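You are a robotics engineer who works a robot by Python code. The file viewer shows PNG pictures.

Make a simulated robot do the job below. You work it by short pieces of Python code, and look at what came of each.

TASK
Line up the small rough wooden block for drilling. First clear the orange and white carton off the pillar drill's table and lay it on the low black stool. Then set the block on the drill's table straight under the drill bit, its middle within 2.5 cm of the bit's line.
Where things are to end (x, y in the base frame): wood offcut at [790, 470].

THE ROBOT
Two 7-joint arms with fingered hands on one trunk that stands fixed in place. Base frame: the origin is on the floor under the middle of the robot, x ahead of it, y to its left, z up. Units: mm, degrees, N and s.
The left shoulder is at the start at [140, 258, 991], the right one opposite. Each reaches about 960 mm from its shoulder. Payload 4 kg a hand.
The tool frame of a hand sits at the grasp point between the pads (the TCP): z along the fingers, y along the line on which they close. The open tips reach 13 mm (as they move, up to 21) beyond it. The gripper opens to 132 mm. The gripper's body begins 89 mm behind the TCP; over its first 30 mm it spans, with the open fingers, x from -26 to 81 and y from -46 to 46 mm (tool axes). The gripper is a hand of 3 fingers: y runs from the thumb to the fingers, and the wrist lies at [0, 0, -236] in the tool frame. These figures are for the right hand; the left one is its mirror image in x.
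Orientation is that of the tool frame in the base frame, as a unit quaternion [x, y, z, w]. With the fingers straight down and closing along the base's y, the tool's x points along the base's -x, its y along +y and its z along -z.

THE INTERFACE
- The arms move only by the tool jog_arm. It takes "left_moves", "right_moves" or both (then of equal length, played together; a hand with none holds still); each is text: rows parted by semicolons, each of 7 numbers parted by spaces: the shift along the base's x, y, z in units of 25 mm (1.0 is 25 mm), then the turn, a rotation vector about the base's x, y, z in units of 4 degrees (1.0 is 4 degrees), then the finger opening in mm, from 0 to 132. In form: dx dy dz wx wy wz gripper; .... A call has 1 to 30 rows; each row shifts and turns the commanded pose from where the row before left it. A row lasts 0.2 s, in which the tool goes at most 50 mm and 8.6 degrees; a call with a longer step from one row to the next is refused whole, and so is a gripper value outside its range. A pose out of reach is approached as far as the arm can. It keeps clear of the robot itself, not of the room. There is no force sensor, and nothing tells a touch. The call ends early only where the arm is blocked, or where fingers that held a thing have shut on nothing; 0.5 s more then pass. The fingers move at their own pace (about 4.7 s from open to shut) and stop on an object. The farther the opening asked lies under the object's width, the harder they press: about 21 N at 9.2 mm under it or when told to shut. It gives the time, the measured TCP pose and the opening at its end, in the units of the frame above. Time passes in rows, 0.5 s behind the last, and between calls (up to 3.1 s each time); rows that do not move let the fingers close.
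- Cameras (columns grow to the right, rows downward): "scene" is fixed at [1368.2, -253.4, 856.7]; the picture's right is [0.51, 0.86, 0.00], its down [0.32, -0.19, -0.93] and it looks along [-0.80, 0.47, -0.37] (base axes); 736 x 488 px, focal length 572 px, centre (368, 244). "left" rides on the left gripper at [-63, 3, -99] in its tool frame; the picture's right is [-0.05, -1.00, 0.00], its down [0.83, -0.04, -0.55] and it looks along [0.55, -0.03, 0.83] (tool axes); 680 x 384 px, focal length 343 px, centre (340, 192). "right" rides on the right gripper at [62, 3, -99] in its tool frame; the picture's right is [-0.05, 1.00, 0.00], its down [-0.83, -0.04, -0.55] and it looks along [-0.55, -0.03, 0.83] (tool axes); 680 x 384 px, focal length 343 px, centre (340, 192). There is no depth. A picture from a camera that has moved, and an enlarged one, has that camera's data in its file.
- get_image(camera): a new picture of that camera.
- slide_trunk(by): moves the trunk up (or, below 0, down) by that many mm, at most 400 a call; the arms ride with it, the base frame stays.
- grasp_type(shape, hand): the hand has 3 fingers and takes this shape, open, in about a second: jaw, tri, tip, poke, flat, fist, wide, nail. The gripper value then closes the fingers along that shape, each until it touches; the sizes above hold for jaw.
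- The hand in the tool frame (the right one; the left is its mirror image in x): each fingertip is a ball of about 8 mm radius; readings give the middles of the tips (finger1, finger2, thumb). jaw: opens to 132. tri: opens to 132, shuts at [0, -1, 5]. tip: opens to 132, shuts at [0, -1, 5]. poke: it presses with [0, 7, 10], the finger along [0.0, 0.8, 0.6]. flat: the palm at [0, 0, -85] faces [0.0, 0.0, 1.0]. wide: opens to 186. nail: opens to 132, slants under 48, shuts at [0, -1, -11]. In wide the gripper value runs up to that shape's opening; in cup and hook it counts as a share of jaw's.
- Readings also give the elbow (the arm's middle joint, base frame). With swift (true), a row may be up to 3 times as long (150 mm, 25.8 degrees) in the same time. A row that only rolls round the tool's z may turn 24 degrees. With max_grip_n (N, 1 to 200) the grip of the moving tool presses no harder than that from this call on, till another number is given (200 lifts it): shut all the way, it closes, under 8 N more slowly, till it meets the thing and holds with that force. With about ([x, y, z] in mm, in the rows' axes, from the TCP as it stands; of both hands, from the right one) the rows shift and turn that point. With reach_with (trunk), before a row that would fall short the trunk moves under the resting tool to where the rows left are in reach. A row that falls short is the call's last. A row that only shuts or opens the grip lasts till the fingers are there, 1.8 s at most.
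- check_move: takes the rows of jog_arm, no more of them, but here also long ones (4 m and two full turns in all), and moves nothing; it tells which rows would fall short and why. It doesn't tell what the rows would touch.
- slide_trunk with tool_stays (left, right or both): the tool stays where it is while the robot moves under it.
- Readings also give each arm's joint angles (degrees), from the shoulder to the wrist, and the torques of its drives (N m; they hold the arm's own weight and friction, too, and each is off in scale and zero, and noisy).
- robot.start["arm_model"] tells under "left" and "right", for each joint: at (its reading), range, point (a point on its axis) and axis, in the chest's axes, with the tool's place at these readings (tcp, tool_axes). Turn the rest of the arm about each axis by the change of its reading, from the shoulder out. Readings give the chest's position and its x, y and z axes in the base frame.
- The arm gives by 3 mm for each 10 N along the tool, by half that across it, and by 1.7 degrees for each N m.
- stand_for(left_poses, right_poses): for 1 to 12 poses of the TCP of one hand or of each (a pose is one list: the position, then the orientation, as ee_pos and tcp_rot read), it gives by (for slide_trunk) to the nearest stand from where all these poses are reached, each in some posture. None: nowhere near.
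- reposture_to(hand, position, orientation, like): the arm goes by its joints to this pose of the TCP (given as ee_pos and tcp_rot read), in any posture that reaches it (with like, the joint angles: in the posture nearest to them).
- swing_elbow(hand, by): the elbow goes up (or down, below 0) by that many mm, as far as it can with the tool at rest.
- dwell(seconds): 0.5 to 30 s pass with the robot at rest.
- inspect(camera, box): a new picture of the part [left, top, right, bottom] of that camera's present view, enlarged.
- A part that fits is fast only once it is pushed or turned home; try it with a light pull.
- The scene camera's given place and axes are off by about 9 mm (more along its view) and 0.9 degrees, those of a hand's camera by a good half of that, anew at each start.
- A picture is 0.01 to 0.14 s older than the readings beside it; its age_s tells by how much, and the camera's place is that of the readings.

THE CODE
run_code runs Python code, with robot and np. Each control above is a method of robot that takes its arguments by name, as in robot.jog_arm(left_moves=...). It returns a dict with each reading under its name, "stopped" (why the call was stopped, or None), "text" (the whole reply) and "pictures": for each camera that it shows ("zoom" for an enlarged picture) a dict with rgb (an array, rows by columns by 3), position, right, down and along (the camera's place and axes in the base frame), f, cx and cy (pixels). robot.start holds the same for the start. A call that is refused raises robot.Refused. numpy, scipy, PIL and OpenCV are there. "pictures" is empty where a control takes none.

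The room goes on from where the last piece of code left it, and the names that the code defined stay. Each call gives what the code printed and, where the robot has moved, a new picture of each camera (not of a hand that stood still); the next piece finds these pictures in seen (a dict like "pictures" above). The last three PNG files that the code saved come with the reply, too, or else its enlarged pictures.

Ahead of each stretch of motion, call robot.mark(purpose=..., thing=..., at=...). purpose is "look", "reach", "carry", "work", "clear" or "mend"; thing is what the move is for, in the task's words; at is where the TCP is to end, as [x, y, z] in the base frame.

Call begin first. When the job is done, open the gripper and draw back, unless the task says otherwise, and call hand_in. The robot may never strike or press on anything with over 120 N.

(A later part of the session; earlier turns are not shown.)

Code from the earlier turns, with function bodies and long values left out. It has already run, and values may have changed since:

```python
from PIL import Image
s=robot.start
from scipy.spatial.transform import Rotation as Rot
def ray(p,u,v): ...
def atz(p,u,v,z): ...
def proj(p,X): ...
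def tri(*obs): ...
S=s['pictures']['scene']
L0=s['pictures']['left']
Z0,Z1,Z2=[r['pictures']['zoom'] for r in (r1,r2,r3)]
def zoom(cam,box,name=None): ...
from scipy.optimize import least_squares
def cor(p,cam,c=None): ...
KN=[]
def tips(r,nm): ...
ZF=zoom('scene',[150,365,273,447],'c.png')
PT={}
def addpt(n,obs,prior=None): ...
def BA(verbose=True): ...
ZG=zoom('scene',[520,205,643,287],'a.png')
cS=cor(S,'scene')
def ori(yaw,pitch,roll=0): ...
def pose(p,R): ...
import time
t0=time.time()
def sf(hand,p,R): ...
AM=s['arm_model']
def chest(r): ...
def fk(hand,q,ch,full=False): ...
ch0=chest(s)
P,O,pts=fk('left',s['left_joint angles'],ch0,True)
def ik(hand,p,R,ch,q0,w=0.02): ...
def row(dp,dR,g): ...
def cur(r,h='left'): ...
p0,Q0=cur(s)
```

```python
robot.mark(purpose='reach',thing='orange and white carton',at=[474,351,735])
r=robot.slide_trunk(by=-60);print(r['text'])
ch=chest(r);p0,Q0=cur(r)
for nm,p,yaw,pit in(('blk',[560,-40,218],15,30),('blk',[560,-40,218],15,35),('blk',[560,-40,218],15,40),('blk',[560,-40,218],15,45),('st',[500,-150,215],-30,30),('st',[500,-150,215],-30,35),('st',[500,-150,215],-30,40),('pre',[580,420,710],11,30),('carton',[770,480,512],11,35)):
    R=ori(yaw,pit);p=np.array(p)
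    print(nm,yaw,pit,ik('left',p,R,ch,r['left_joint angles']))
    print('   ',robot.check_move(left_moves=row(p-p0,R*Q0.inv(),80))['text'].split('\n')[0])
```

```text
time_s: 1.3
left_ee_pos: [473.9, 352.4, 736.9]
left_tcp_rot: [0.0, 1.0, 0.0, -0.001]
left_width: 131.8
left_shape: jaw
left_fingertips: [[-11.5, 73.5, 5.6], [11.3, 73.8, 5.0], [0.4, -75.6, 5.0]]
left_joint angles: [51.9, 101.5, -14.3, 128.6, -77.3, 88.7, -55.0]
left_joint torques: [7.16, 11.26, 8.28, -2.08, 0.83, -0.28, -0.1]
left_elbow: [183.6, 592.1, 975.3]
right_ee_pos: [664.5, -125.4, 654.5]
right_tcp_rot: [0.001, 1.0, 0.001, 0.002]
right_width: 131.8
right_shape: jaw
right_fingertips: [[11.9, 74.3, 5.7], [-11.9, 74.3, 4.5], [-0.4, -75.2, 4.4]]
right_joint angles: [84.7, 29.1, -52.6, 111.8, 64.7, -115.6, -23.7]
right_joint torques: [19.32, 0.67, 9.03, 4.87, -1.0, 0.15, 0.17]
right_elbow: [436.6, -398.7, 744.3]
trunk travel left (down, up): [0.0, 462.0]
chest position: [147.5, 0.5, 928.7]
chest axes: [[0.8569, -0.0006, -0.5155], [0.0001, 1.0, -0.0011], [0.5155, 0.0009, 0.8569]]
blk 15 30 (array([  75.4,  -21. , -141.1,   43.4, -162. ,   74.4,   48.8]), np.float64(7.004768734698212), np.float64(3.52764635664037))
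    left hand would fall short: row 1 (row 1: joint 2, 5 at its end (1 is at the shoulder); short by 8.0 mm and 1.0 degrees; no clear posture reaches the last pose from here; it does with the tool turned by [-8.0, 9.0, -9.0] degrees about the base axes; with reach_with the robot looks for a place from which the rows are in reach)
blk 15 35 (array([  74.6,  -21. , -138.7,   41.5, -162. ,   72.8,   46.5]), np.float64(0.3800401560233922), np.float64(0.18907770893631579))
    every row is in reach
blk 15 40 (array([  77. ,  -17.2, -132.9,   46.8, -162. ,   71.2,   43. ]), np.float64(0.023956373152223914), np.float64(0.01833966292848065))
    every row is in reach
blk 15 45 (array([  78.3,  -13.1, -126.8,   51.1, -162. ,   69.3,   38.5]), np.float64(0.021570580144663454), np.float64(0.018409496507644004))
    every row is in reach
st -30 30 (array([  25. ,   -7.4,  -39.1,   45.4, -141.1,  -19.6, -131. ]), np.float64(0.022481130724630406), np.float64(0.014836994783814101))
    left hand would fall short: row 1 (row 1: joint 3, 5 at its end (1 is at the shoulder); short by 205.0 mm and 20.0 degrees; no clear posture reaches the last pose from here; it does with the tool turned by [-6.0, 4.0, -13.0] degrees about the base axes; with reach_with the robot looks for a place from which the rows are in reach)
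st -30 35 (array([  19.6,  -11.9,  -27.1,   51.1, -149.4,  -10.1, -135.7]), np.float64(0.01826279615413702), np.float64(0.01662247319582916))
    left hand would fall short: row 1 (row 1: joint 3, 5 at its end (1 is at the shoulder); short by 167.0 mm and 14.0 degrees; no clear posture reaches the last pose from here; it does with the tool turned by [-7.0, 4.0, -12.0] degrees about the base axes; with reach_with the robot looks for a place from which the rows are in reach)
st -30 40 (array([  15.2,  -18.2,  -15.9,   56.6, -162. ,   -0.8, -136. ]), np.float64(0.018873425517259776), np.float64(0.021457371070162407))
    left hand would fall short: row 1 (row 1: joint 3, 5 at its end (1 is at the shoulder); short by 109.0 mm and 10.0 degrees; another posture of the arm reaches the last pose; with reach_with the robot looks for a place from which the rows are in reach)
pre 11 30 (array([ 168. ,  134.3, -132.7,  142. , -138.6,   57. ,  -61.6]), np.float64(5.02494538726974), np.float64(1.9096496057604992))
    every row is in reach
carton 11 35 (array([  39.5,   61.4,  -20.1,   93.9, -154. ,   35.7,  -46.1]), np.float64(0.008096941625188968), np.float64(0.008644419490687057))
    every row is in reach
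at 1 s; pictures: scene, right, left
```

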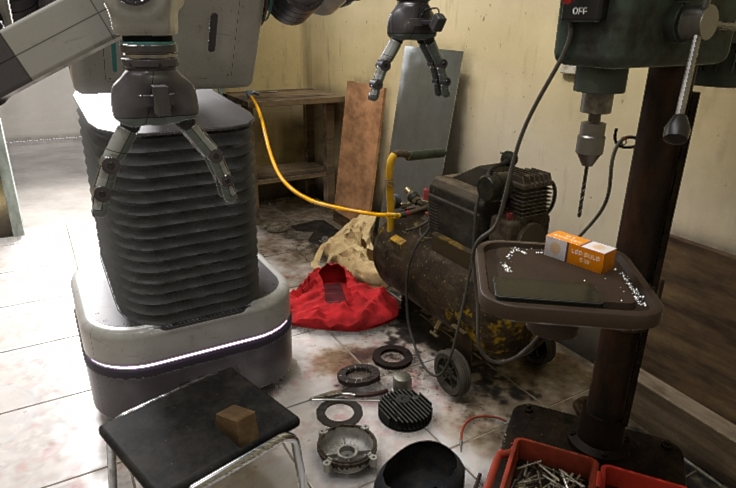

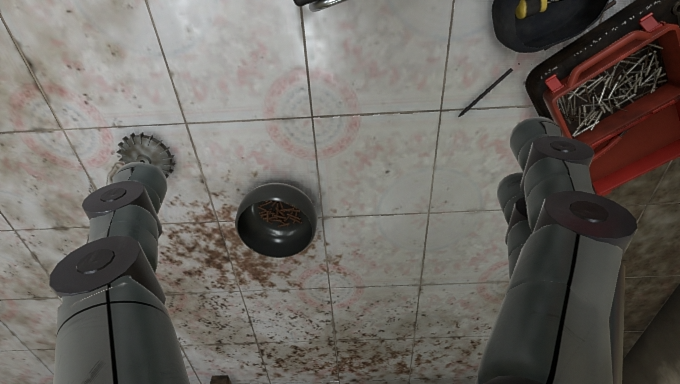

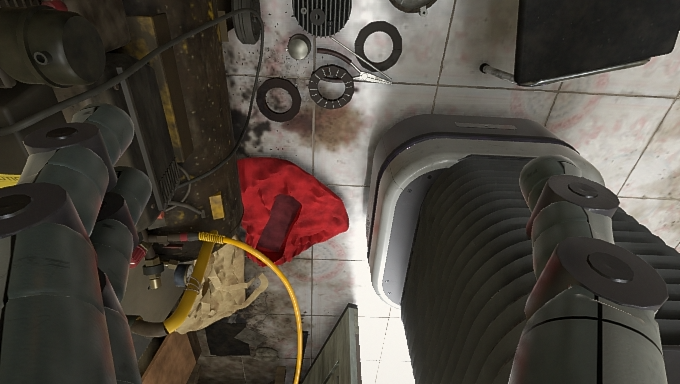

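```python
from scipy.spatial.transform import Slerp
from scipy.interpolate import PchipInterpolator
L1=seen['left']
def path(p0,Q0,wps,g,step=40,rstep=7,ease=True):
    # wps: list of (p,R); smooth path through them
    P=np.array([p0]+[w[0] for w in wps],float);Rs=Rot.concatenate([Q0]+[w[1] for w in wps])
    c=[max(np.linalg.norm(P[i+1]-P[i])/step,np.degrees((Rs[i+1]*Rs[i].inv()).magnitude())/rstep,1e-3) for i in range(len(wps))]
    T=np.r_[0,np.cumsum(c)];n=int(np.ceil(T[-1]))
    w=np.ones(n)
    if ease and n>=2: w=np.r_[.5,np.ones(n-1),.5]
    ts=np.r_[0,np.cumsum(w)]/w.sum()*T[-1];ts[-1]=T[-1]
    ps=PchipInterpolator(T,P)(ts);qs=Slerp(T,Rs)(ts)
    return [row(ps[i+1]-ps[i],qs[i+1]*qs[i].inv(),g) for i in range(len(ts)-1)]
def brief(r):
    p,Q=cur(r);z=Q.apply([0,0,1]);y=Q.apply([0,1,0])
    print('t',r['time_s'],'stopped',r['stopped'],'pos',p,'yaw %.1f pitch %.1f yz %.3f'%(np.degrees(np.arctan2(z[1],z[0])),-np.degrees(np.arcsin(z[2])),y[2]),'w',r['left_width'])
    print(' q',r['left_joint angles'],'tq',r['left_joint torques'],'elbow',r['left_elbow'],'tips',r['left_fingertips'])
def go(wps,g,check=True,extra=[],step=40,rstep=7,**kw):
    global r
    rows=';'.join(path(*cur(r),wps,g,step,rstep)+extra)
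    c=robot.check_move(left_moves=rows)['text']
    if not c.startswith('every row'):
        print('NOT MOVED',c);return
    r=robot.jog_arm(left_moves=rows,**kw);brief(r)
robot.mark(purpose='reach',thing='orange and white carton',at=[595,420,640])
go([([595,420,640],ori(8,28))],80)
```

```text
t 6.7 stopped None pos [594.2 418.2 638.6] yaw 8.0 pitch 28.2 yz 0.001 w 80.3
 q [140.8, 115.0, -126.8, 140.7, -162.8, 42.1, -25.9] tq [2.41, -4.32, 7.82, 3.39, 0.08, -0.53, -0.06] elbow [70.3, 578.3, 850.3] tips [[-11.5, 47.0, 6.1], [11.7, 47.2, 5.5], [0.1, -49.5, 4.0]]
at 7 s; pictures: scene, right, left
```

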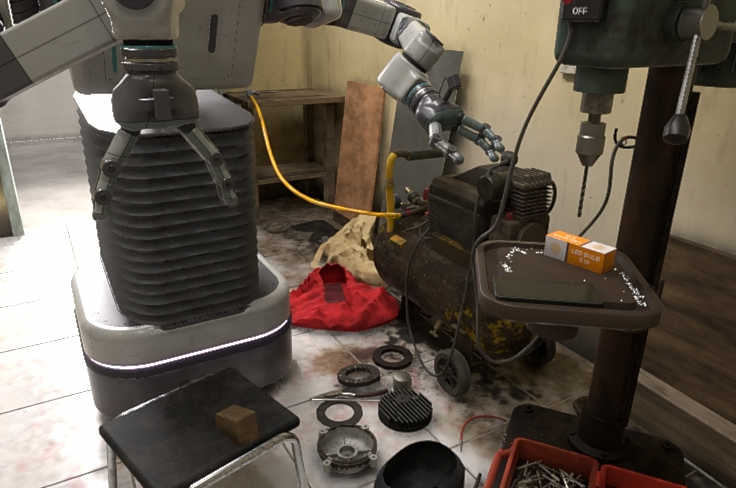

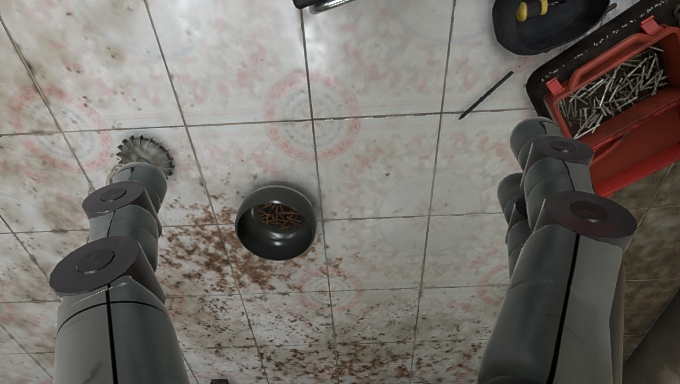

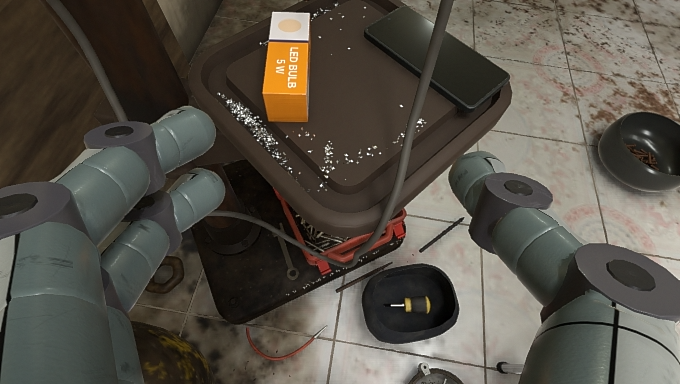

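```python
L2=seen['left'];S2=seen['scene'];r_2=r
ZH=zoom('left',[180,0,420,135],'a.png')
ZI=zoom('scene',[400,85,523,167],'b.png')
Image.fromarray(L2['rgb']).resize((1360,768),Image.LANCZOS).save('c.png')
for X in tips(r,'left'):print(X,proj(cor(ZI,'scene'),X),proj(cor(L2,'left'),X))
```

```text
[598.4 466.2 645.9] [595.3 377.6] [197.5 136.4]
[587.  464.9 625.7] [560.  436.2] [207.4 195.3]
[604.5 369.7 636.6] [351.7 445.9] [477.8 182.9]
at 7 s; pictures: a.png, b.png, c.png
```

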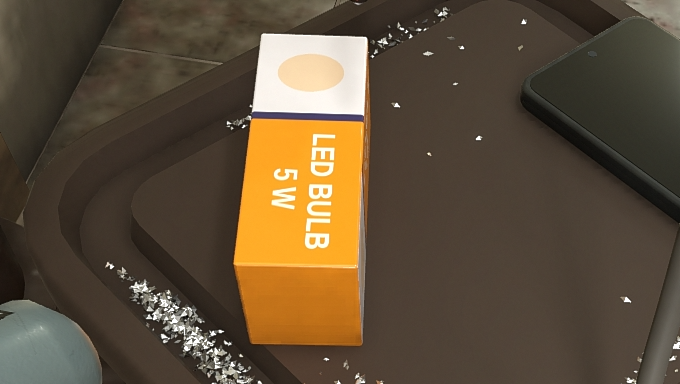

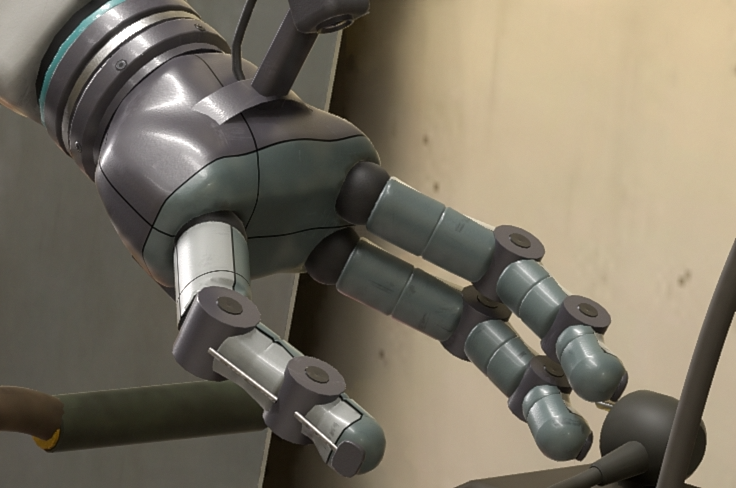

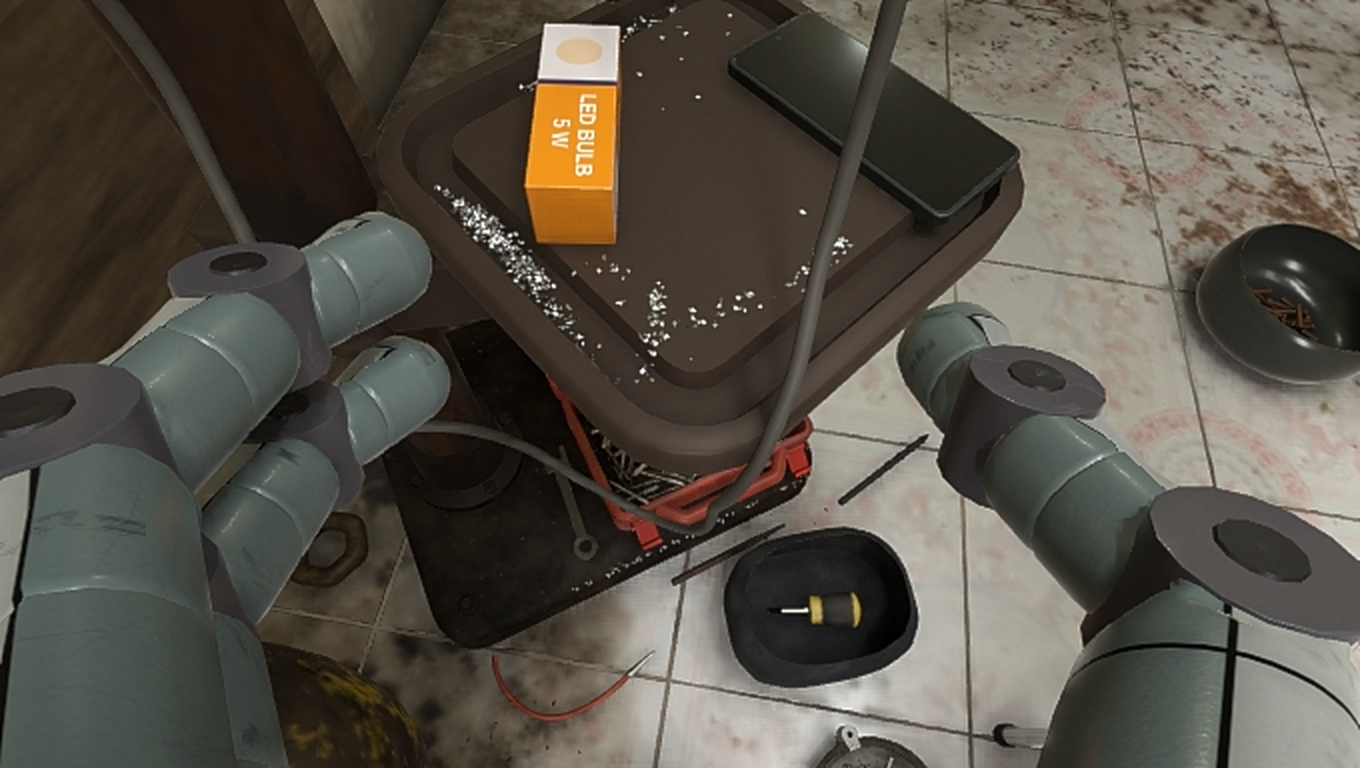

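```python
for X,uv in zip(tips(r,'left'),[(597,376),(561,436),(356,446)]):KN.append(('scene',ZI,uv,X,4))
for n,a,b in [('cA',(160,178),(359,267)),('cB',(232,152),(234,264)),('cC',(505,291),(367,37)),('cD',(575,259),(261,34)),('cE',(146,294),(361,346))]:
    addpt(n,[('scene',ZG,a,2),('left',ZH,b,1.5)])
BA()
cS=cor(S,'scene');cL2=cor(L2,'left');cZ0=cor(Z0,'scene');cZ2=cor(Z2,'scene')
cabS=[(cZ2,414,60),(cZ2,398,112),(cZ2,370,160),(cZ2,341,210),(cZ2,320,258),(cZ2,305,300),(cZ2,294,350),(cZ2,280,405),(cZ2,265,445),(cZ0,130,172),(cZ0,95,200),(cZ0,80,230),(cZ0,78,290)]
for uv in[(893,0),(872,80),(850,160),(822,260),(805,340),(790,400),(760,460)]:
    best=None
    o2,d2=ray(cL2,uv[0]/2,uv[1]/2)
    for a,b in zip(cabS[:-1],cabS[1:]):
        o,da=ray(*a);o,db=ray(*b);n=np.cross(da,db);t=(o-o2)@n/(d2@n);X=o2+t*d2
        if t>0 and np.cross(da,X-o)@n>=0 and np.cross(X-o,db)@n>=0:print(uv,X)
```

```text
hs [435.9 389.9  29.2] [array([-0.1, -0. ]), array([-0.1, -0.1])]
h1 [445.9 419.1  27.9] [array([0.2, 0. ]), array([0.2, 0.1])]
h2 [424.5 362.9  27.4] [array([-0.1, -0. ]), array([-0.1, -0.1])]
lug [456.  169.5  37. ] [array([-0.5, -0.1]), array([-0.5, -0.4])]
ring [378.4 251.8   3. ] [array([ 0.4, -0.2]), array([0.5, 0.1])]
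ring2 [243.5 482.6  11.1] [array([0.4, 0. ]), array([0.4, 0.3])]
bit [788.3 468.7 573.4] [array([0.2, 0. ])]
chuck [787.8 468.3 654. ] [array([0.3, 0. ])]
st1 [365.8  10.2 193.9] [array([4.1, 2.1]), array([1.5, 1.6])]
st2 [ 433.  -243.   196.1] [array([-1.6, -1.2]), array([-1.1, -1.3])]
cA [733.8 462.1 525.8] [array([-0.2,  0.1]), array([-0.1, -0.1])]
cB [727.8 497.3 525.6] [array([-0.1,  0. ]), array([-0., -0.])]
cC [836.1 480.7 525.3] [array([ 0.6, -0.5]), array([0.3, 0.5])]
cD [829.9 515.9 525.1] [array([-0.1,  0.1]), array([-0. , -0.1])]
cE [733.9 462.8 490.4] [array([-0.2,  0.1]), array([-0.1, -0.1])]
{'scene': [1.01, -6.98, 7.07, 0.14, -0.25, -0.79], 'left': [1.53, 0.64, 3.36, -0.12, 0.32, -0.0], 'right': [-0.0, -0.0, 0.0, -0.0, -0.0, 0.0]}
[array([-0.3,  1.6]), array([ 1. , -0.5]), array([-5.5,  0.7]), array([ 4.3, -1.4]), array([ 3.2, -1.3]), array([-2.3,  0.9]), array([-0. ,  1.1]), array([ 0.7, -0.2]), array([-2.8, -0.4])]
(893, 0) [718.  380.6 628.5]
(872, 80) [714.8 379.5 606.7]
(850, 160) [710.7 378.6 580.4]
(822, 260) [699.  378.3 544.1]
(805, 340) [678.5 378.2 522.4]
(790, 400) [662.1 379.  504.5]
(760, 460) [647.  384.8 477.1]
at 7 s; pictures: none, as the robot has not moved
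```

```python
p0,Q0=cur(r);ch=chest(r);print(ch[0],r['trunk travel left (down, up)'])
def chain(p0,Q0,wps,g):
    out=[]
    for p,R in wps:
        out.append(row(np.array(p)-p0,R*Q0.inv(),g));p0,Q0=np.array(p),R
    return ';'.join(out)
for pit in(40,45):
  for tgt,yaw in(([500,-150],15),([500,-150],0),([490,-145],-15),([460,-150],0)):
    w=[([770,487,514],ori(10.3,pit)),([620,470,570],ori(10,pit)),([560,250,500],ori(5,pit)),([*tgt,300],ori(yaw,pit)),([*tgt,218],ori(yaw,pit))]
    print(pit,tgt,yaw,robot.check_move(left_moves=chain(p0,Q0,w,60))['text'].split('\n')[0])
```

```text
[148.3   1.8 927. ] [0.0, 462.0]
40 [500, -150] 15 left hand would fall short: row 3, 4, 5 (row 3: joint 3, 5 at its end (1 is at the shoulder); short by 156.0 mm and 3.0 degrees; no clear posture reaches the last pose from here; it does with the tool turned by [-19.0, 17.0, -16.0] degrees about the base axes; with reach_with the robot looks for a place from which the rows are in reach)
40 [500, -150] 0 left hand would fall short: row 3, 4, 5 (row 3: joint 3, 5 at its end (1 is at the shoulder); short by 156.0 mm and 3.0 degrees; no clear posture reaches the last pose from here; it does with the tool turned by [-7.0, 11.0, -8.0] degrees about the base axes; with reach_with the robot looks for a place from which the rows are in reach)
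40 [490, -145] -15 left hand would fall short: row 3, 4, 5 (row 3: joint 3, 5 at its end (1 is at the shoulder); short by 156.0 mm and 3.0 degrees; no clear posture reaches the last pose from here; it does with the tool turned by [-9.0, 2.0, -12.0] degrees about the base axes; with reach_with the robot looks for a place from which the rows are in reach)
40 [460, -150] 0 left hand would fall short: row 3, 4, 5 (row 3: joint 3, 5 at its end (1 is at the shoulder); short by 156.0 mm and 3.0 degrees; no clear posture reaches the last pose from here; it does with the tool turned by [-7.0, 11.0, -8.0] degrees about the base axes; with reach_with the robot looks for a place from which the rows are in reach)
45 [500, -150] 15 left hand would fall short: row 3, 4, 5 (row 3: joint 5 at its end (1 is at the shoulder); short by 81.0 mm and 2.0 degrees; no clear posture reaches the last pose from here; it does with the tool turned by [-10.0, 8.0, -8.0] degrees about the base axes; with reach_with the robot looks for a place from which the rows are in reach)
45 [500, -150] 0 left hand would fall short: row 3, 4, 5 (row 3: joint 5 at its end (1 is at the shoulder); short by 81.0 mm and 2.0 degrees; no clear posture reaches the last pose from here; it does with the tool turned by [-7.0, 11.0, -8.0] degrees about the base axes; with reach_with the robot looks for a place from which the rows are in reach)
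45 [490, -145] -15 left hand would fall short: row 3, 4 (row 3: joint 5 at its end (1 is at the shoulder); short by 81.0 mm and 2.0 degrees; another posture of the arm reaches the last pose; with reach_with the robot looks for a place from which the rows are in reach)
45 [460, -150] 0 left hand would fall short: row 3, 4, 5 (row 3: joint 5 at its end (1 is at the shoulder); short by 81.0 mm and 2.0 degrees; no clear posture reaches the last pose from here; it does with the tool turned by [-7.0, 11.0, -8.0] degrees about the base axes; with reach_with the robot looks for a place from which the rows are in reach)
at 7 s; pictures: scene
```

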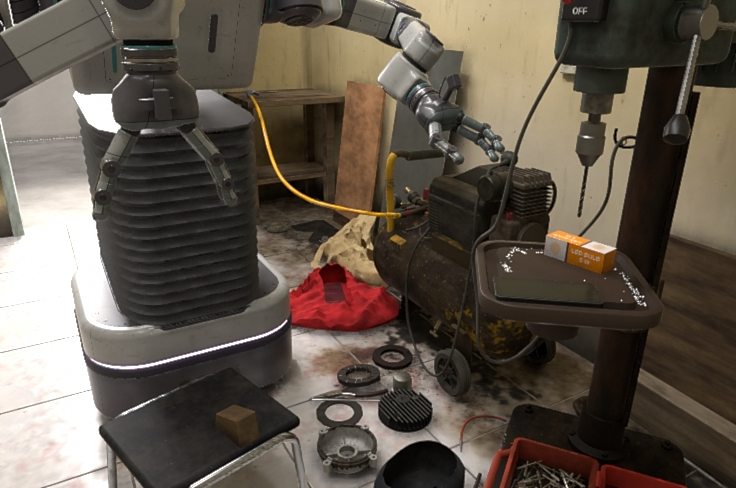

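```python
def cm(w,g=60):
    t=robot.check_move(left_moves=chain(*cur(r),w,g))['text'].split('\n')[0]
    return t.replace('left hand would fall short: ','').replace('(1 is at the shoulder)','').replace('; with reach_with the robot looks for a place from which the rows are in reach','')
for pit in(45,50):
  for tgt,yaw in(([440,-60],0),([440,-60],-20),([450,-90],-15),([470,-120],-15),([470,-120],-35),([520,-130],-20)):
    w=[([770,487,514],ori(10.3,pit)),([620,470,570],ori(8,pit)),([560,250,480],ori(-15,pit+10)),([*tgt,300],ori(yaw,pit+5)),([*tgt,218],ori(yaw,pit))]
    print(pit,tgt,yaw,cm(w))
```

```text
45 [440, -60] 0 every row is in reach
45 [440, -60] -20 row 4, 5 (row 4: joint 5 at its end ; short by 292.0 mm and 5.0 degrees; no clear posture reaches the last pose from here; it does with the tool turned by [-10.0, 4.0, -11.0] degrees about the base axes)
45 [450, -90] -15 row 4, 5 (row 4: joint 5 at its end ; short by 301.0 mm and 4.0 degrees; no clear posture reaches the last pose from here; it does with the tool turned by [-10.0, 3.0, -11.0] degrees about the base axes)
45 [470, -120] -15 every row is in reach
45 [470, -120] -35 row 4, 5 (row 4: joint 5 at its end ; short by 301.0 mm and 15.0 degrees; the last pose is in reach with the trunk moved by 50.0 mm)
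45 [520, -130] -20 every row is in reach
50 [440, -60] 0 every row is in reach
50 [440, -60] -20 row 5 (row 5: joint 3, 5 at its end ; short by 18.0 mm and 1.0 degrees; no clear posture reaches the last pose from here; it does with the tool turned by [-11.0, 4.0, -10.0] degrees about the base axes)
50 [450, -90] -15 every row is in reach
50 [470, -120] -15 every row is in reach
50 [470, -120] -35 row 5 (row 5: joint 3, 5 at its end ; short by 22.0 mm and 2.0 degrees; another posture of the arm reaches the last pose)
50 [520, -130] -20 every row is in reach
at 7 s; pictures: scene
```

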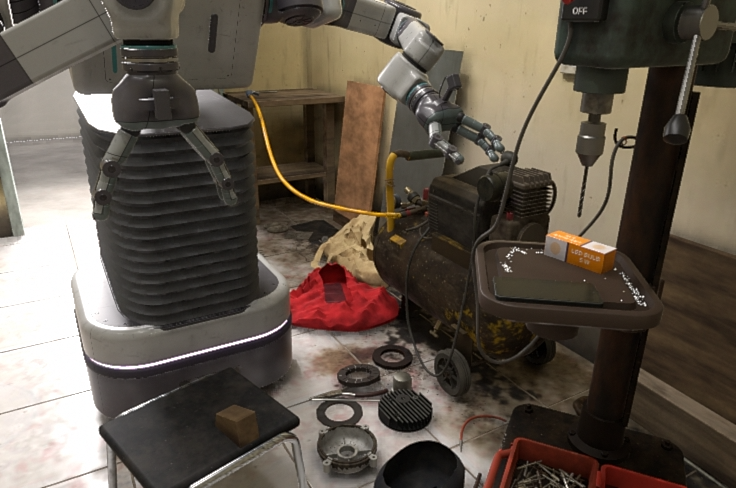

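```python
pit=48
for tgt,yaw in(([490,-125],-10),([490,-135],-15),([480,-120],-5),([500,-140],-15)):
    w=[([765,486,514],ori(10.3,pit)),([620,470,570],ori(8,pit)),([560,250,480],ori(-10,pit+14)),([*tgt,300],ori(yaw,pit+5)),([*tgt,216],ori(yaw,pit)),([tgt[0]-20,tgt[1]+5,280],ori(yaw,pit)),([520,-52,290],ori(15,42)),([560,-40,216],ori(15,42)),([560,-30,300],ori(12,50)),([560,250,480],ori(-5,62)),([610,450,560],ori(0,48)),([780,470,515],ori(-5,42))]
    print(tgt,yaw,cm(w))
```

```text
[490, -125] -10 every row is in reach
[490, -135] -15 every row is in reach
[480, -120] -5 every row is in reach
[500, -140] -15 every row is in reach
at 7 s; pictures: scene
```

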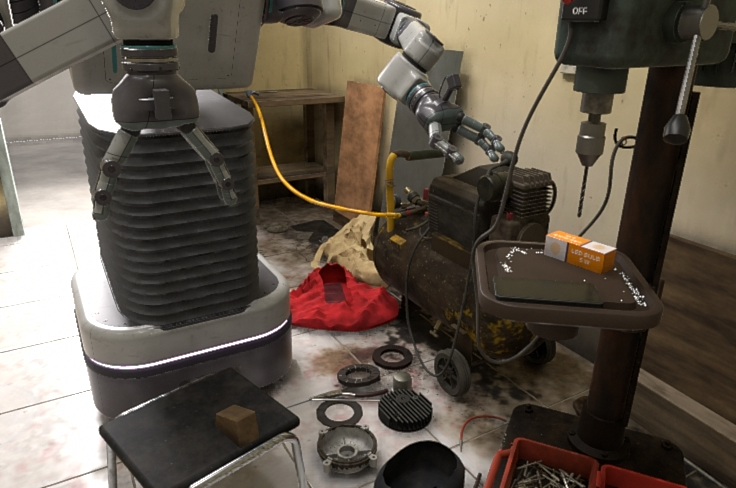

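```python
robot.mark(purpose='reach',thing='orange and white carton',at=[766,486,514])
go([([645,464,590],ori(10,42)),([712,476.5,540],ori(10.3,48))],62)
```

```text
t 8.4 stopped None pos [712.9 478.3 540. ] yaw 10.1 pitch 47.5 yz -0.004 w 62.1
 q [128.2, 81.7, -120.2, 103.1, -132.9, 35.5, -32.0] tq [12.42, -2.09, 9.83, 0.89, 0.43, -0.6, -0.15] elbow [251.8, 587.5, 903.9] tips [[-12.1, 38.5, 5.4], [11.6, 38.7, 4.9], [-0.1, -40.3, 4.1]]
at 8 s; pictures: scene, left
```

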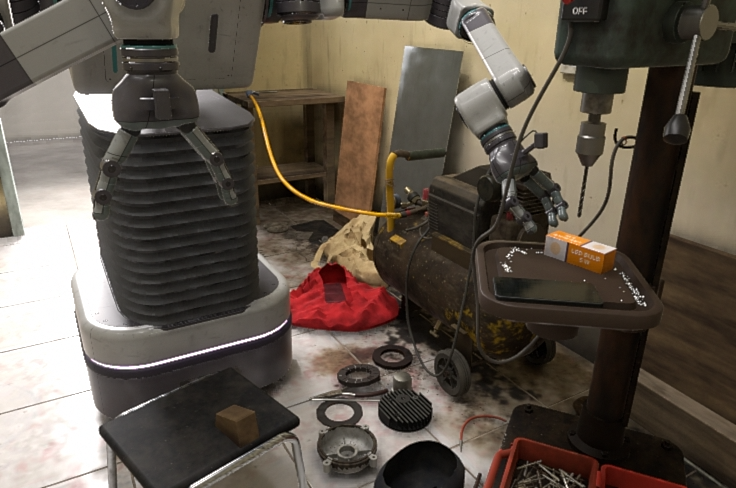

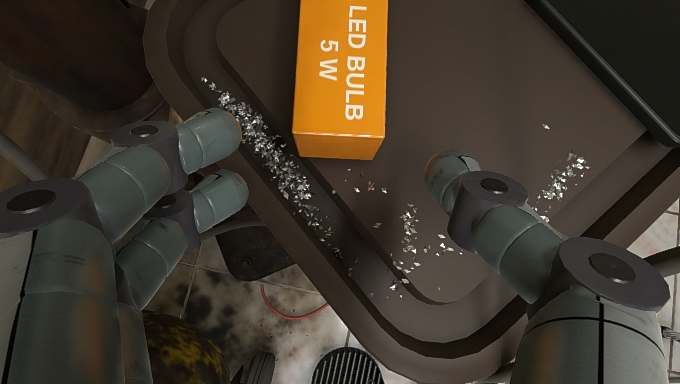

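```python
L3=seen['left']
for n,uv in(('cA',(385,137)),('cB',(292,132)),('cE',(373,160))):
    print(n,proj(cor(L3,'left'),PT[n]['X']),uv);PT[n]['obs'].append(('left',L3,uv,1))
BA(False);print([(n,PT[n]['X']) for n in('cA','cB','cC','cD','cE','bit','st1','st2')])
ZJ=zoom('scene',[450,90,690,250],'a.png')
p,Q=cur(r)
for t in([-63,3,-99],[-81,0,-89],[-81,0,-119]):print(t,Q.apply(t)+p,proj(cor(ZJ,'scene'),Q.apply(t)+p))
```

```text
cA [385.8 144.1] (385, 137)
cB [293.4 138.8] (292, 132)
cE [371.7 164.6] (373, 160)
[('cA', array([735.4, 462.4, 526. ])), ('cB', array([729.2, 498. , 525.8])), ('cC', array([838. , 480.6, 526.4])), ('cD', array([831.7, 515.9, 526.3])), ('cE', array([735.4, 462.7, 490.7])), ('bit', array([789.2, 469.4, 574. ])), ('st1', array([370.3,   9.3, 193.9])), ('st2', array([ 437.4, -243.9,  197. ]))]
[-63, 3, -99] [692.2 478.  655.5] [288.5 191.5]
[-81, 0, -89] [712.4 478.7 660.3] [318.6 190.1]
[-81, 0, -119] [692.5 475.1 682.5] [291.4 142.9]
at 8 s; pictures: a.png
```

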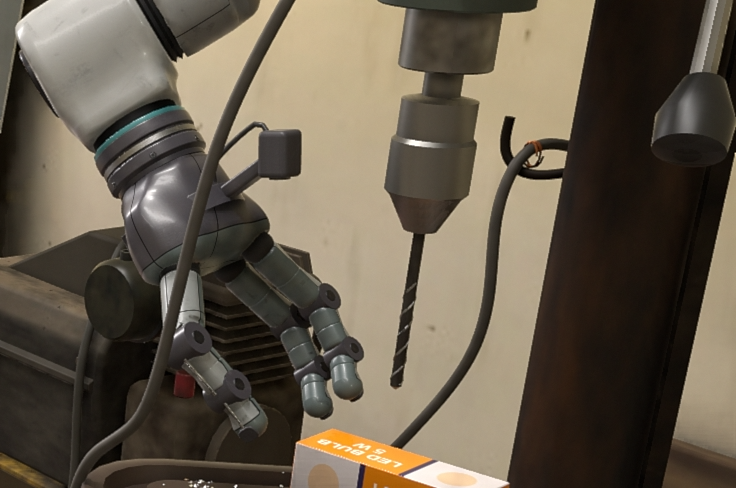

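```python
Zr=lambda g:'0 0 0 0 0 0 %.1f'%g
go([([768,486.6,514],ori(10.2,48))],62,step=22,extra=[Zr(0)],max_grip_n=10)
ZJ=zoom('scene',[470,130,680,300],'a.png')
```

```text
t 11.3 stopped None pos [767.9 487.7 514.1] yaw 10.3 pitch 47.9 yz -0.001 w 31.6
 q [123.5, 71.1, -119.5, 89.2, -127.9, 30.1, -33.3] tq [14.94, -0.63, 9.76, -0.01, 0.33, -0.58, -0.15] elbow [311.8, 572.0, 900.8] tips [[-11.4, 24.1, 5.4], [12.2, 23.5, 5.8], [0.3, -23.5, 4.4]]
at 11 s; pictures: scene, left, a.png
```

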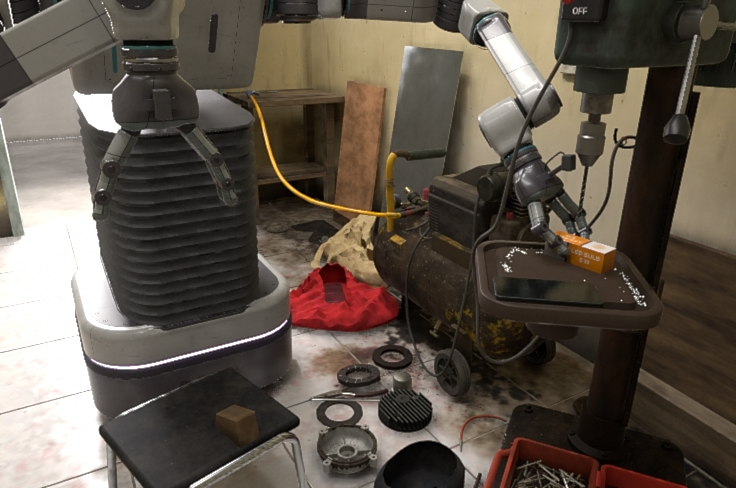

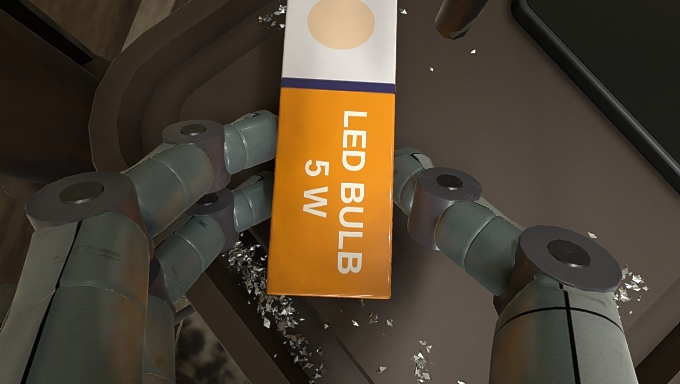

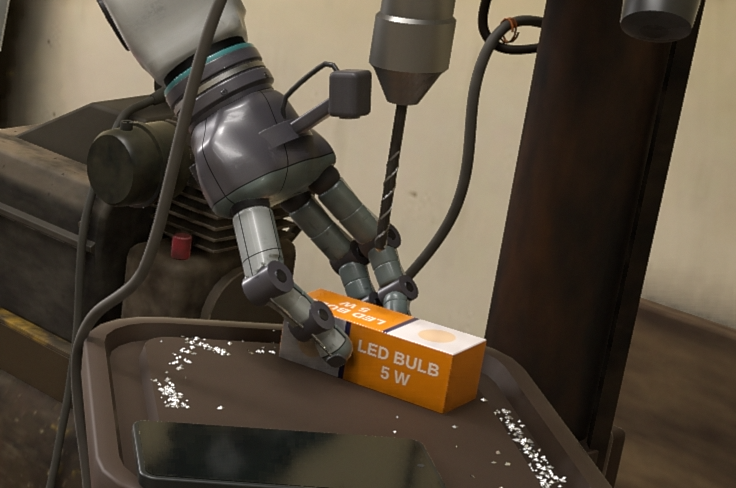

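```python
L4=seen['left'];r_grasp=r
ZK=zoom('left',[400,0,513,64],'a.png')
print(tri((cor(L4,'left'),452,32),(cor(ZG,'scene'),353,73)))
robot.mark(purpose='carry',thing='orange and white carton',at=[490,-130,220])
go([([748,484,533],ori(10.2,48)),([640,465,545],ori(8,50)),([540,410,535],ori(-3,60)),([528,250,470],ori(-10,64)),([505,-20,340],ori(-10,57)),([490,-125,285],ori(-10,51))],0,step=36)
```

```text
(array([786.6, 471.4, 571.8]), [0.6, 0.6])
t 16.8 stopped None pos [ 488.6 -126.5  285.6] yaw -9.3 pitch 51.6 yz 0.007 w 31.8
 q [85.9, -8.9, -122.4, 77.4, -163.9, 71.4, 22.2] tq [13.47, -5.95, 7.78, 4.02, 0.05, -0.04, -0.13] elbow [436.4, 180.1, 705.4] tips [[-11.4, 24.1, 5.4], [12.2, 23.5, 5.8], [0.3, -23.5, 4.4]]
at 17 s; pictures: scene, left, a.png
```

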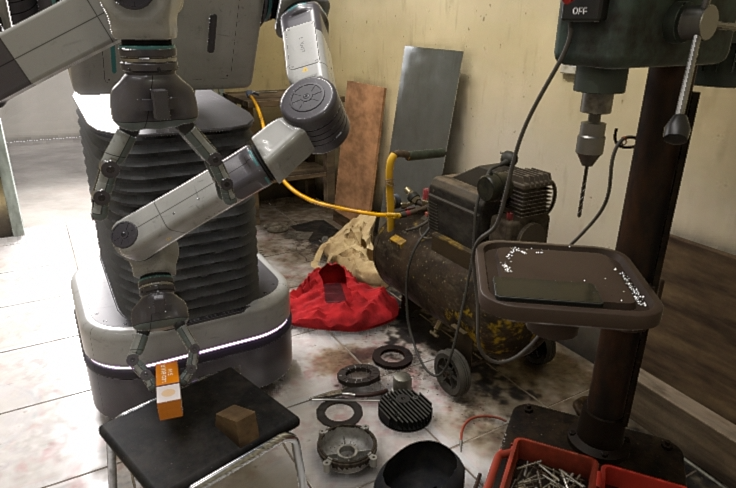

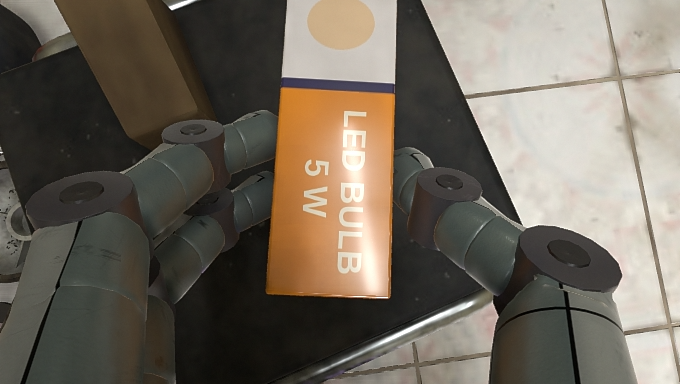

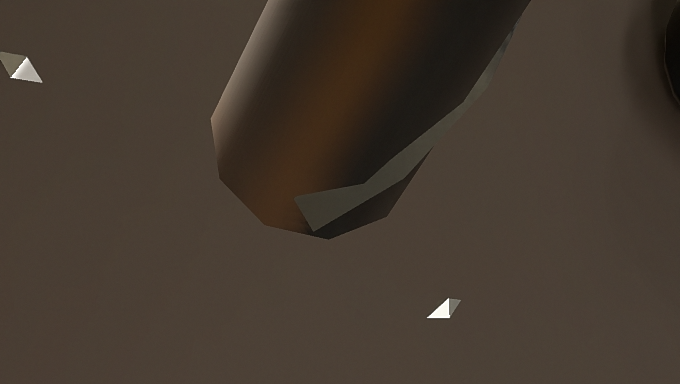

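```python
L5=seen['left'];S5=seen['scene']
def gam(p,name,g=.55,sc=1):
    im=Image.fromarray((255*(p['rgb']/255.)**g).astype('uint8'));im.resize((int(im.width*sc),int(im.height*sc)),Image.LANCZOS).save(name)
ZL=zoom('left',[0,0,300,170]);gam(ZL,'a.png')
gam(L5,'b.png',.55,2)
ZM=zoom('scene',[140,350,290,455]);gam(ZM,'c.png')
```

```text
at 17 s; pictures: a.png, b.png, c.png
```

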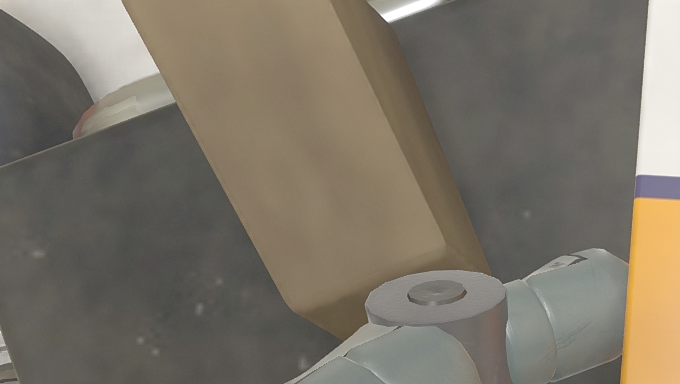

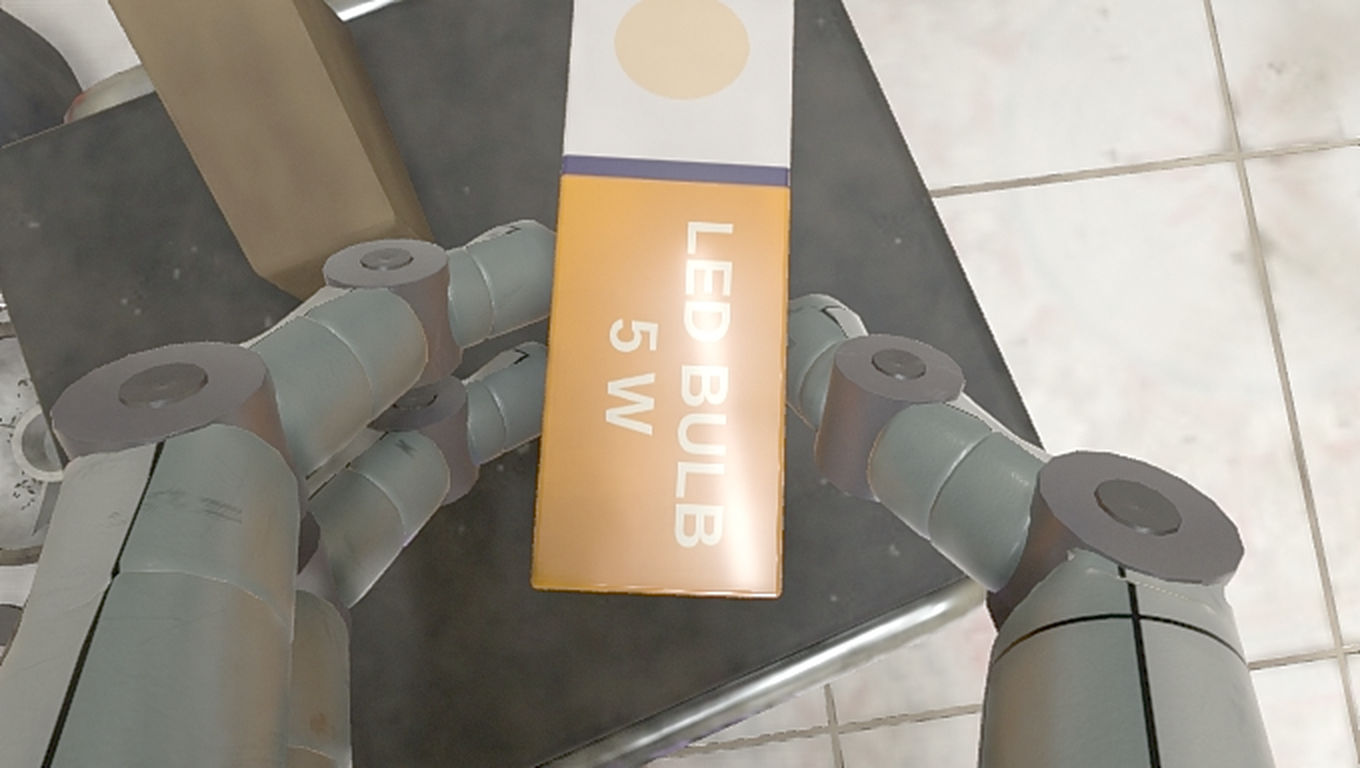

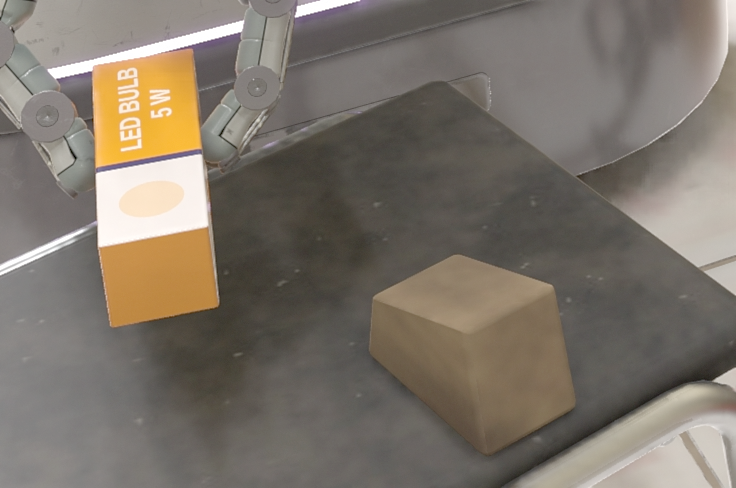

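```python
addpt('bR',[('scene',ZM,(373,297),3),('left',ZL,(447,247),4)])
addpt('bL',[('scene',ZM,(457,254),3),('left',ZL,(293,310),4)])
for n,a,b in[('k1',(93,66),(389,297)),('k2',(193,48),(267,293)),('k3',(96,170),(394,88)),('k4',(202,152),(281,82))]:addpt(n,[('scene',ZM,a,2),('left',L5,b,1.5)])
PT['bit']['obs'].append(('left',ZK,(312,150),15))
BA()
cZF=cor(ZF,'scene');cZL=cor(ZL,'left');cL5=cor(L5,'left');cZM=cor(ZM,'scene')
print([atz(cZF,*uv,196) for uv in[(671,264),(686,267),(590,250),(645,296),(601,168),(377,417),(223,365),(368,351)]])
print([atz(cZL,*uv,196) for uv in[(38,254),(198,310),(219,282),(155,352),(140,340),(526,214),(302,362)]])
```

```text
hs [443.8 387.7  31.4] [array([0.1, 0. ]), array([0.1, 0.1])]
h1 [453.8 416.7  30.2] [array([0.5, 0. ]), array([0.5, 0.3])]
h2 [432.4 360.8  29.4] [array([0., 0.]), array([0., 0.])]
lug [463.5 167.9  39. ] [array([-0.8, -0.2]), array([-0.8, -0.6])]
ring [386.1 250.1   4.3] [array([0.4, 0.2]), array([0.3, 0.4])]
ring2 [252.3 480.2  12.4] [array([0.9, 0.1]), array([0.9, 0.6])]
bit [787.7 470.6 573.2] [array([-0.9,  0.3]), array([-1.1, -2.7])]
chuck [788.5 468.8 654.9] [array([0.2, 0. ])]
st1 [371.6   9.  194.4] [array([2.7, 1.5]), array([1.1, 1.1])]
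st2 [ 438.5 -244.   197.3] [array([-3.2, -2.3]), array([-2. , -2.4])]
cA [736.4 461.5 526.5] [array([-0. ,  1.2]), array([-0.6, -1.5]), array([0.3, 0.7])]
cB [730.2 497.  526.3] [array([0.7, 0.7]), array([-0.8, -1. ]), array([0.6, 0.8])]
cC [838.8 479.7 527. ] [array([ 0.8, -0.7]), array([0.4, 0.6])]
cD [832.5 515.  526.9] [array([ 0.4, -0.4]), array([0.2, 0.3])]
cE [736.4 461.8 491.2] [array([-1.2,  0.6]), array([ 0.5, -1.3]), array([-0.8,  0.2])]
bR [540.1 -66.5 226.1] [array([-0.3,  0.2]), array([-0.4,  0. ])]
bL [530.1 -31.4 225.8] [array([ 0.3, -0.2]), array([ 0.3, -0.1])]
k1 [ 449.7 -139.7  296.9] [array([0.2, 0. ]), array([0.1, 0. ])]
k2 [ 456.  -104.7  297.4] [array([-0.2,  0.1]), array([-0.1,  0. ])]
k3 [ 513.  -151.3  294.5] [array([-0., -0.]), array([-0., -0.])]
k4 [ 519.5 -116.2  294.1] [array([ 0.2, -0.1]), array([ 0.1, -0. ])]
{'scene': [0.59, -10.04, 4.86, -0.09, -0.18, -0.95], 'left': [2.71, 2.07, 2.32, 0.42, 0.33, 0.15], 'right': [0.0, -0.0, -0.0, -0.0, 0.0, 0.0]}
[array([-0.5,  0.3]), array([ 0.9, -2.2]), array([-5.2, -1.3]), array([ 5.2, -1.7]), array([ 4.1, -1.1]), array([-0.1,  0.4]), array([-2.5,  0.7]), array([-1.9, -0.9]), array([-5. , -1.1])]
[array([529.3,  19.2, 196. ]), array([532.8,  22.7, 196. ]), array([510.9,  -0.1, 196. ]), array([539.8,   7.1, 196. ]), array([473.1,  16.5, 196. ]), array([553.8, -78.2, 196. ]), array([ 510.1, -111.1,  196. ]), array([524.4, -72.5, 196. ])]
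[array([563.2,  48.4, 196. ]), array([543.,   9., 196.]), array([549.8,   3.1, 196. ]), array([533.4,  20.6, 196. ]), array([537. ,  24.1, 196. ]), array([558.2, -78. , 196. ]), array([525.8, -16.3, 196. ])]
at 17 s; pictures: none, as the robot has not moved
```

```python
for n,a,b in[('s1',(671,264),(155,352)),('s2',(686,267),(140,340)),('s3',(377,417),(526,214))]:addpt(n,[('scene',ZF,a,2),('left',ZL,b,2)])
BA(False);print([(n,PT[n]['X']) for n in('s1','s2','s3','bR','bL')])
go([([487,-135,221.5],ori(-11,48))],0,step=18)
ZM2=zoom('scene',[130,360,280,465]);gam(ZM2,'c.png')
```

```text
[('s1', array([532.5,  18.2, 198.8])), ('s2', array([536.1,  21.7, 198.9])), ('s3', array([556.9, -78.8, 198.8])), ('bR', array([540. , -66.6, 226.2])), ('bL', array([530.1, -31.5, 225.9]))]
t 18.3 stopped None pos [ 487.6 -136.4  222.3] yaw -11.2 pitch 47.8 yz -0.004 w 31.4
 q [81.3, -19.5, -136.4, 60.2, -164.0, 63.0, 32.7] tq [10.79, -6.45, 5.08, 2.41, 0.52, -0.39, -0.11] elbow [405.5, 124.8, 692.8] tips [[-11.4, 24.1, 5.4], [12.2, 23.5, 5.8], [0.3, -23.5, 4.4]]
at 18 s; pictures: scene, left, c.png
```

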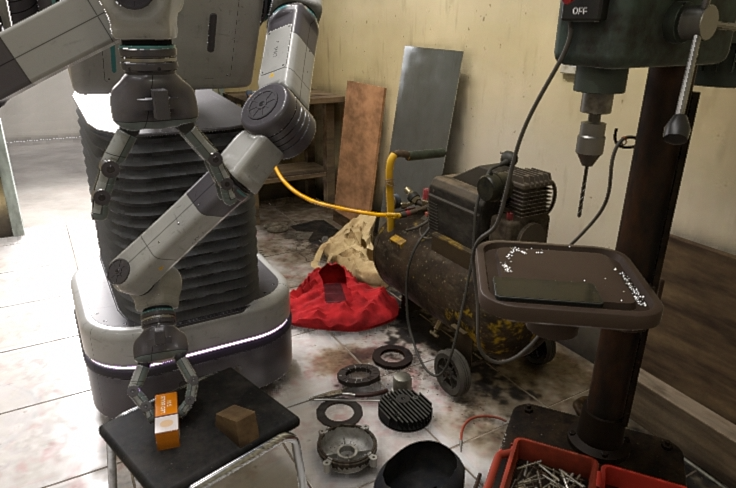

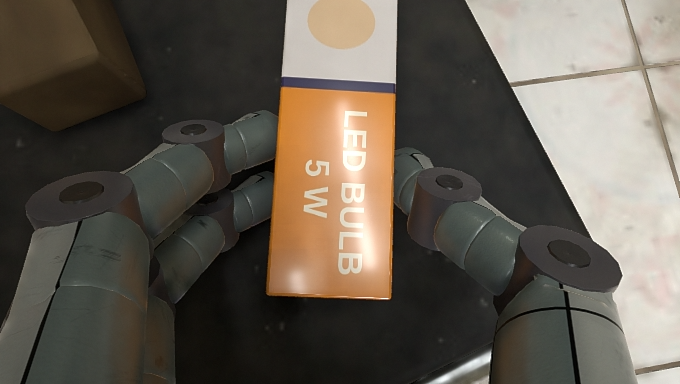

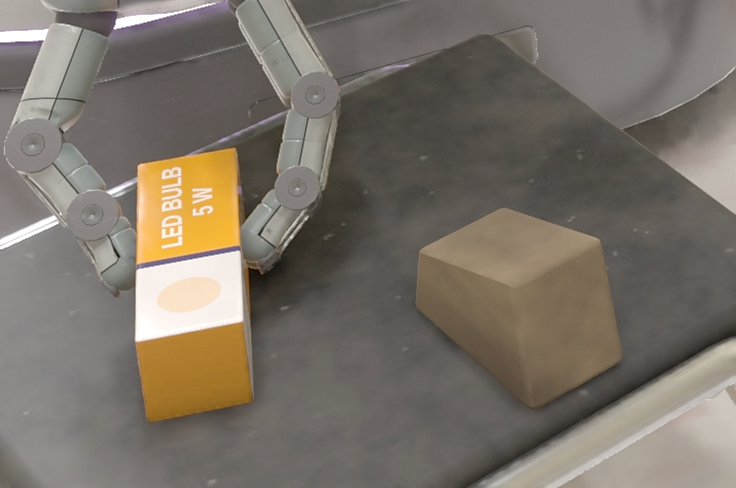

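```python
L6=seen['left'];cL6=cor(L6,'left');cZM2=cor(ZM2,'scene');cZL=cor(ZL,'left')
zs=198.8
print('bottom scene',[atz(cZM2,*uv,zs) for uv in[(416,306),(531,410),(623,362)]])
print('bottom hand',[atz(cL6,*uv,zs) for uv in[(146,97),(53,133)]],atz(cZL,396,32,zs))
# top front corners: where scene rays meet the planes of the top edges seen by the hand
def edge(p,a,b,ps,uv):
    o,da=ray(p,*a);o,db=ray(p,*b);n=np.cross(da,db);o2,d2=ray(ps,*uv);return o2+d2*((o-o2)@n/(d2@n))
print(edge(cZL,(447,247),(333,0),cZM2,(516,288)),edge(cZL,(289,305),(121,0),cZM2,(601,238)))
ZN=zoom('left',[0,0,270,152]);gam(ZN,'a.png')
for pit in(38,42,45):
    w=[([480,-133,265],ori(-9,50)),([520,-53,270],ori(15,pit+3)),([570,-40,220],ori(15.5,pit)),([560,-30,300],ori(12,52)),([530,250,480],ori(-5,63)),([545,410,540],ori(-3,58)),([640,470,545],ori(0,48)),([785,470,513],ori(0,pit))]
    print(pit,cm(w))
```

```text
bottom scene [array([535.6, -68.8, 198.8]), array([609.8, -49. , 198.8]), array([602. , -12. , 198.8])]
bottom hand [array([536.3, -67.9, 198.8]), array([526.1, -30.9, 198.8])] [611.2 -50.1 198.8]
[608.2 -50.1 251.3] [593.7 -14.3 248.9]
38 every row is in reach
42 every row is in reach
45 every row is in reach
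at 18 s; pictures: scene, a.png
```

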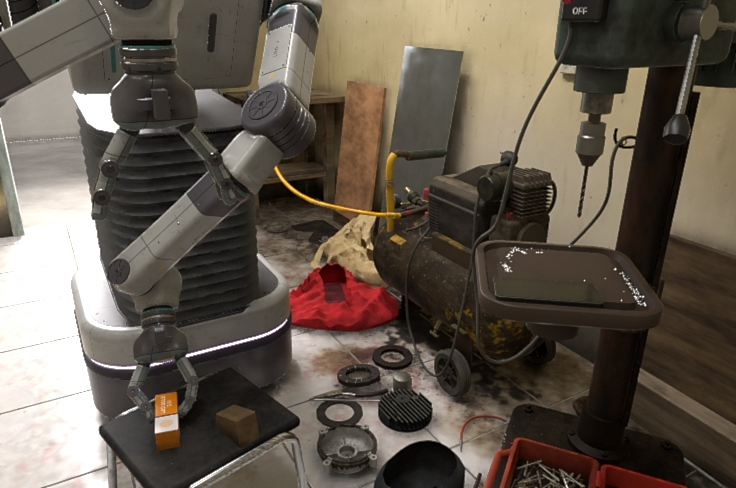

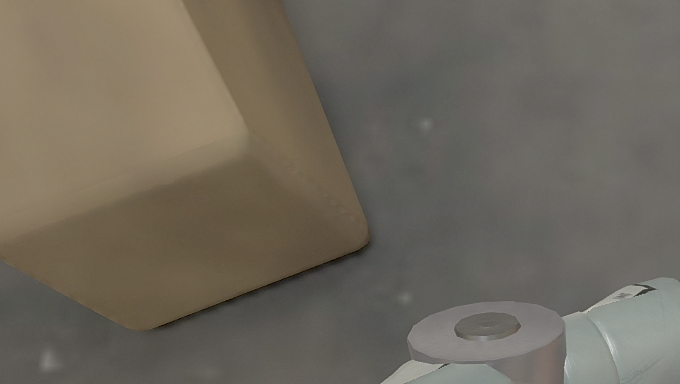

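```python
robot.mark(purpose='clear',thing='orange and white carton',at=[484,-135,268])
r=robot.jog_arm(left_moves=';'.join([Zr(52)]+path(*cur(r),[([484,-135,268],ori(-10,49))],66,step=25)));brief(r)
robot.mark(purpose='reach',thing='small rough wooden block',at=[568,-40,222])
go([([510,-80,280],ori(6,48)),([538,-48,268],ori(14.3,43))],66,step=35)
```

```text
t 21.1 stopped None pos [ 484.3 -134.6  265.8] yaw -10.2 pitch 49.0 yz 0.001 w 65.6
 q [87.3, -15.9, -131.5, 71.9, -161.5, 69.1, 30.5] tq [12.7, -6.23, 6.62, 3.12, 0.0, 0.0, -0.08] elbow [430.8, 140.4, 716.2] tips [[-11.8, 40.7, 4.7], [11.6, 40.6, 5.4], [0.2, -41.7, 3.5]]
t 22.5 stopped None pos [537.8 -46.1 269.2] yaw 14.4 pitch 42.9 yz 0.003 w 65.6
 q [85.4, -11.2, -127.7, 67.7, -160.4, 80.9, 42.1] tq [13.9, -5.92, 6.05, 3.06, 0.06, 0.32, -0.11] elbow [432.4, 166.3, 701.0] tips [[-11.8, 40.7, 4.7], [11.6, 40.6, 5.4], [0.2, -41.7, 3.5]]
at 23 s; pictures: scene, left
```

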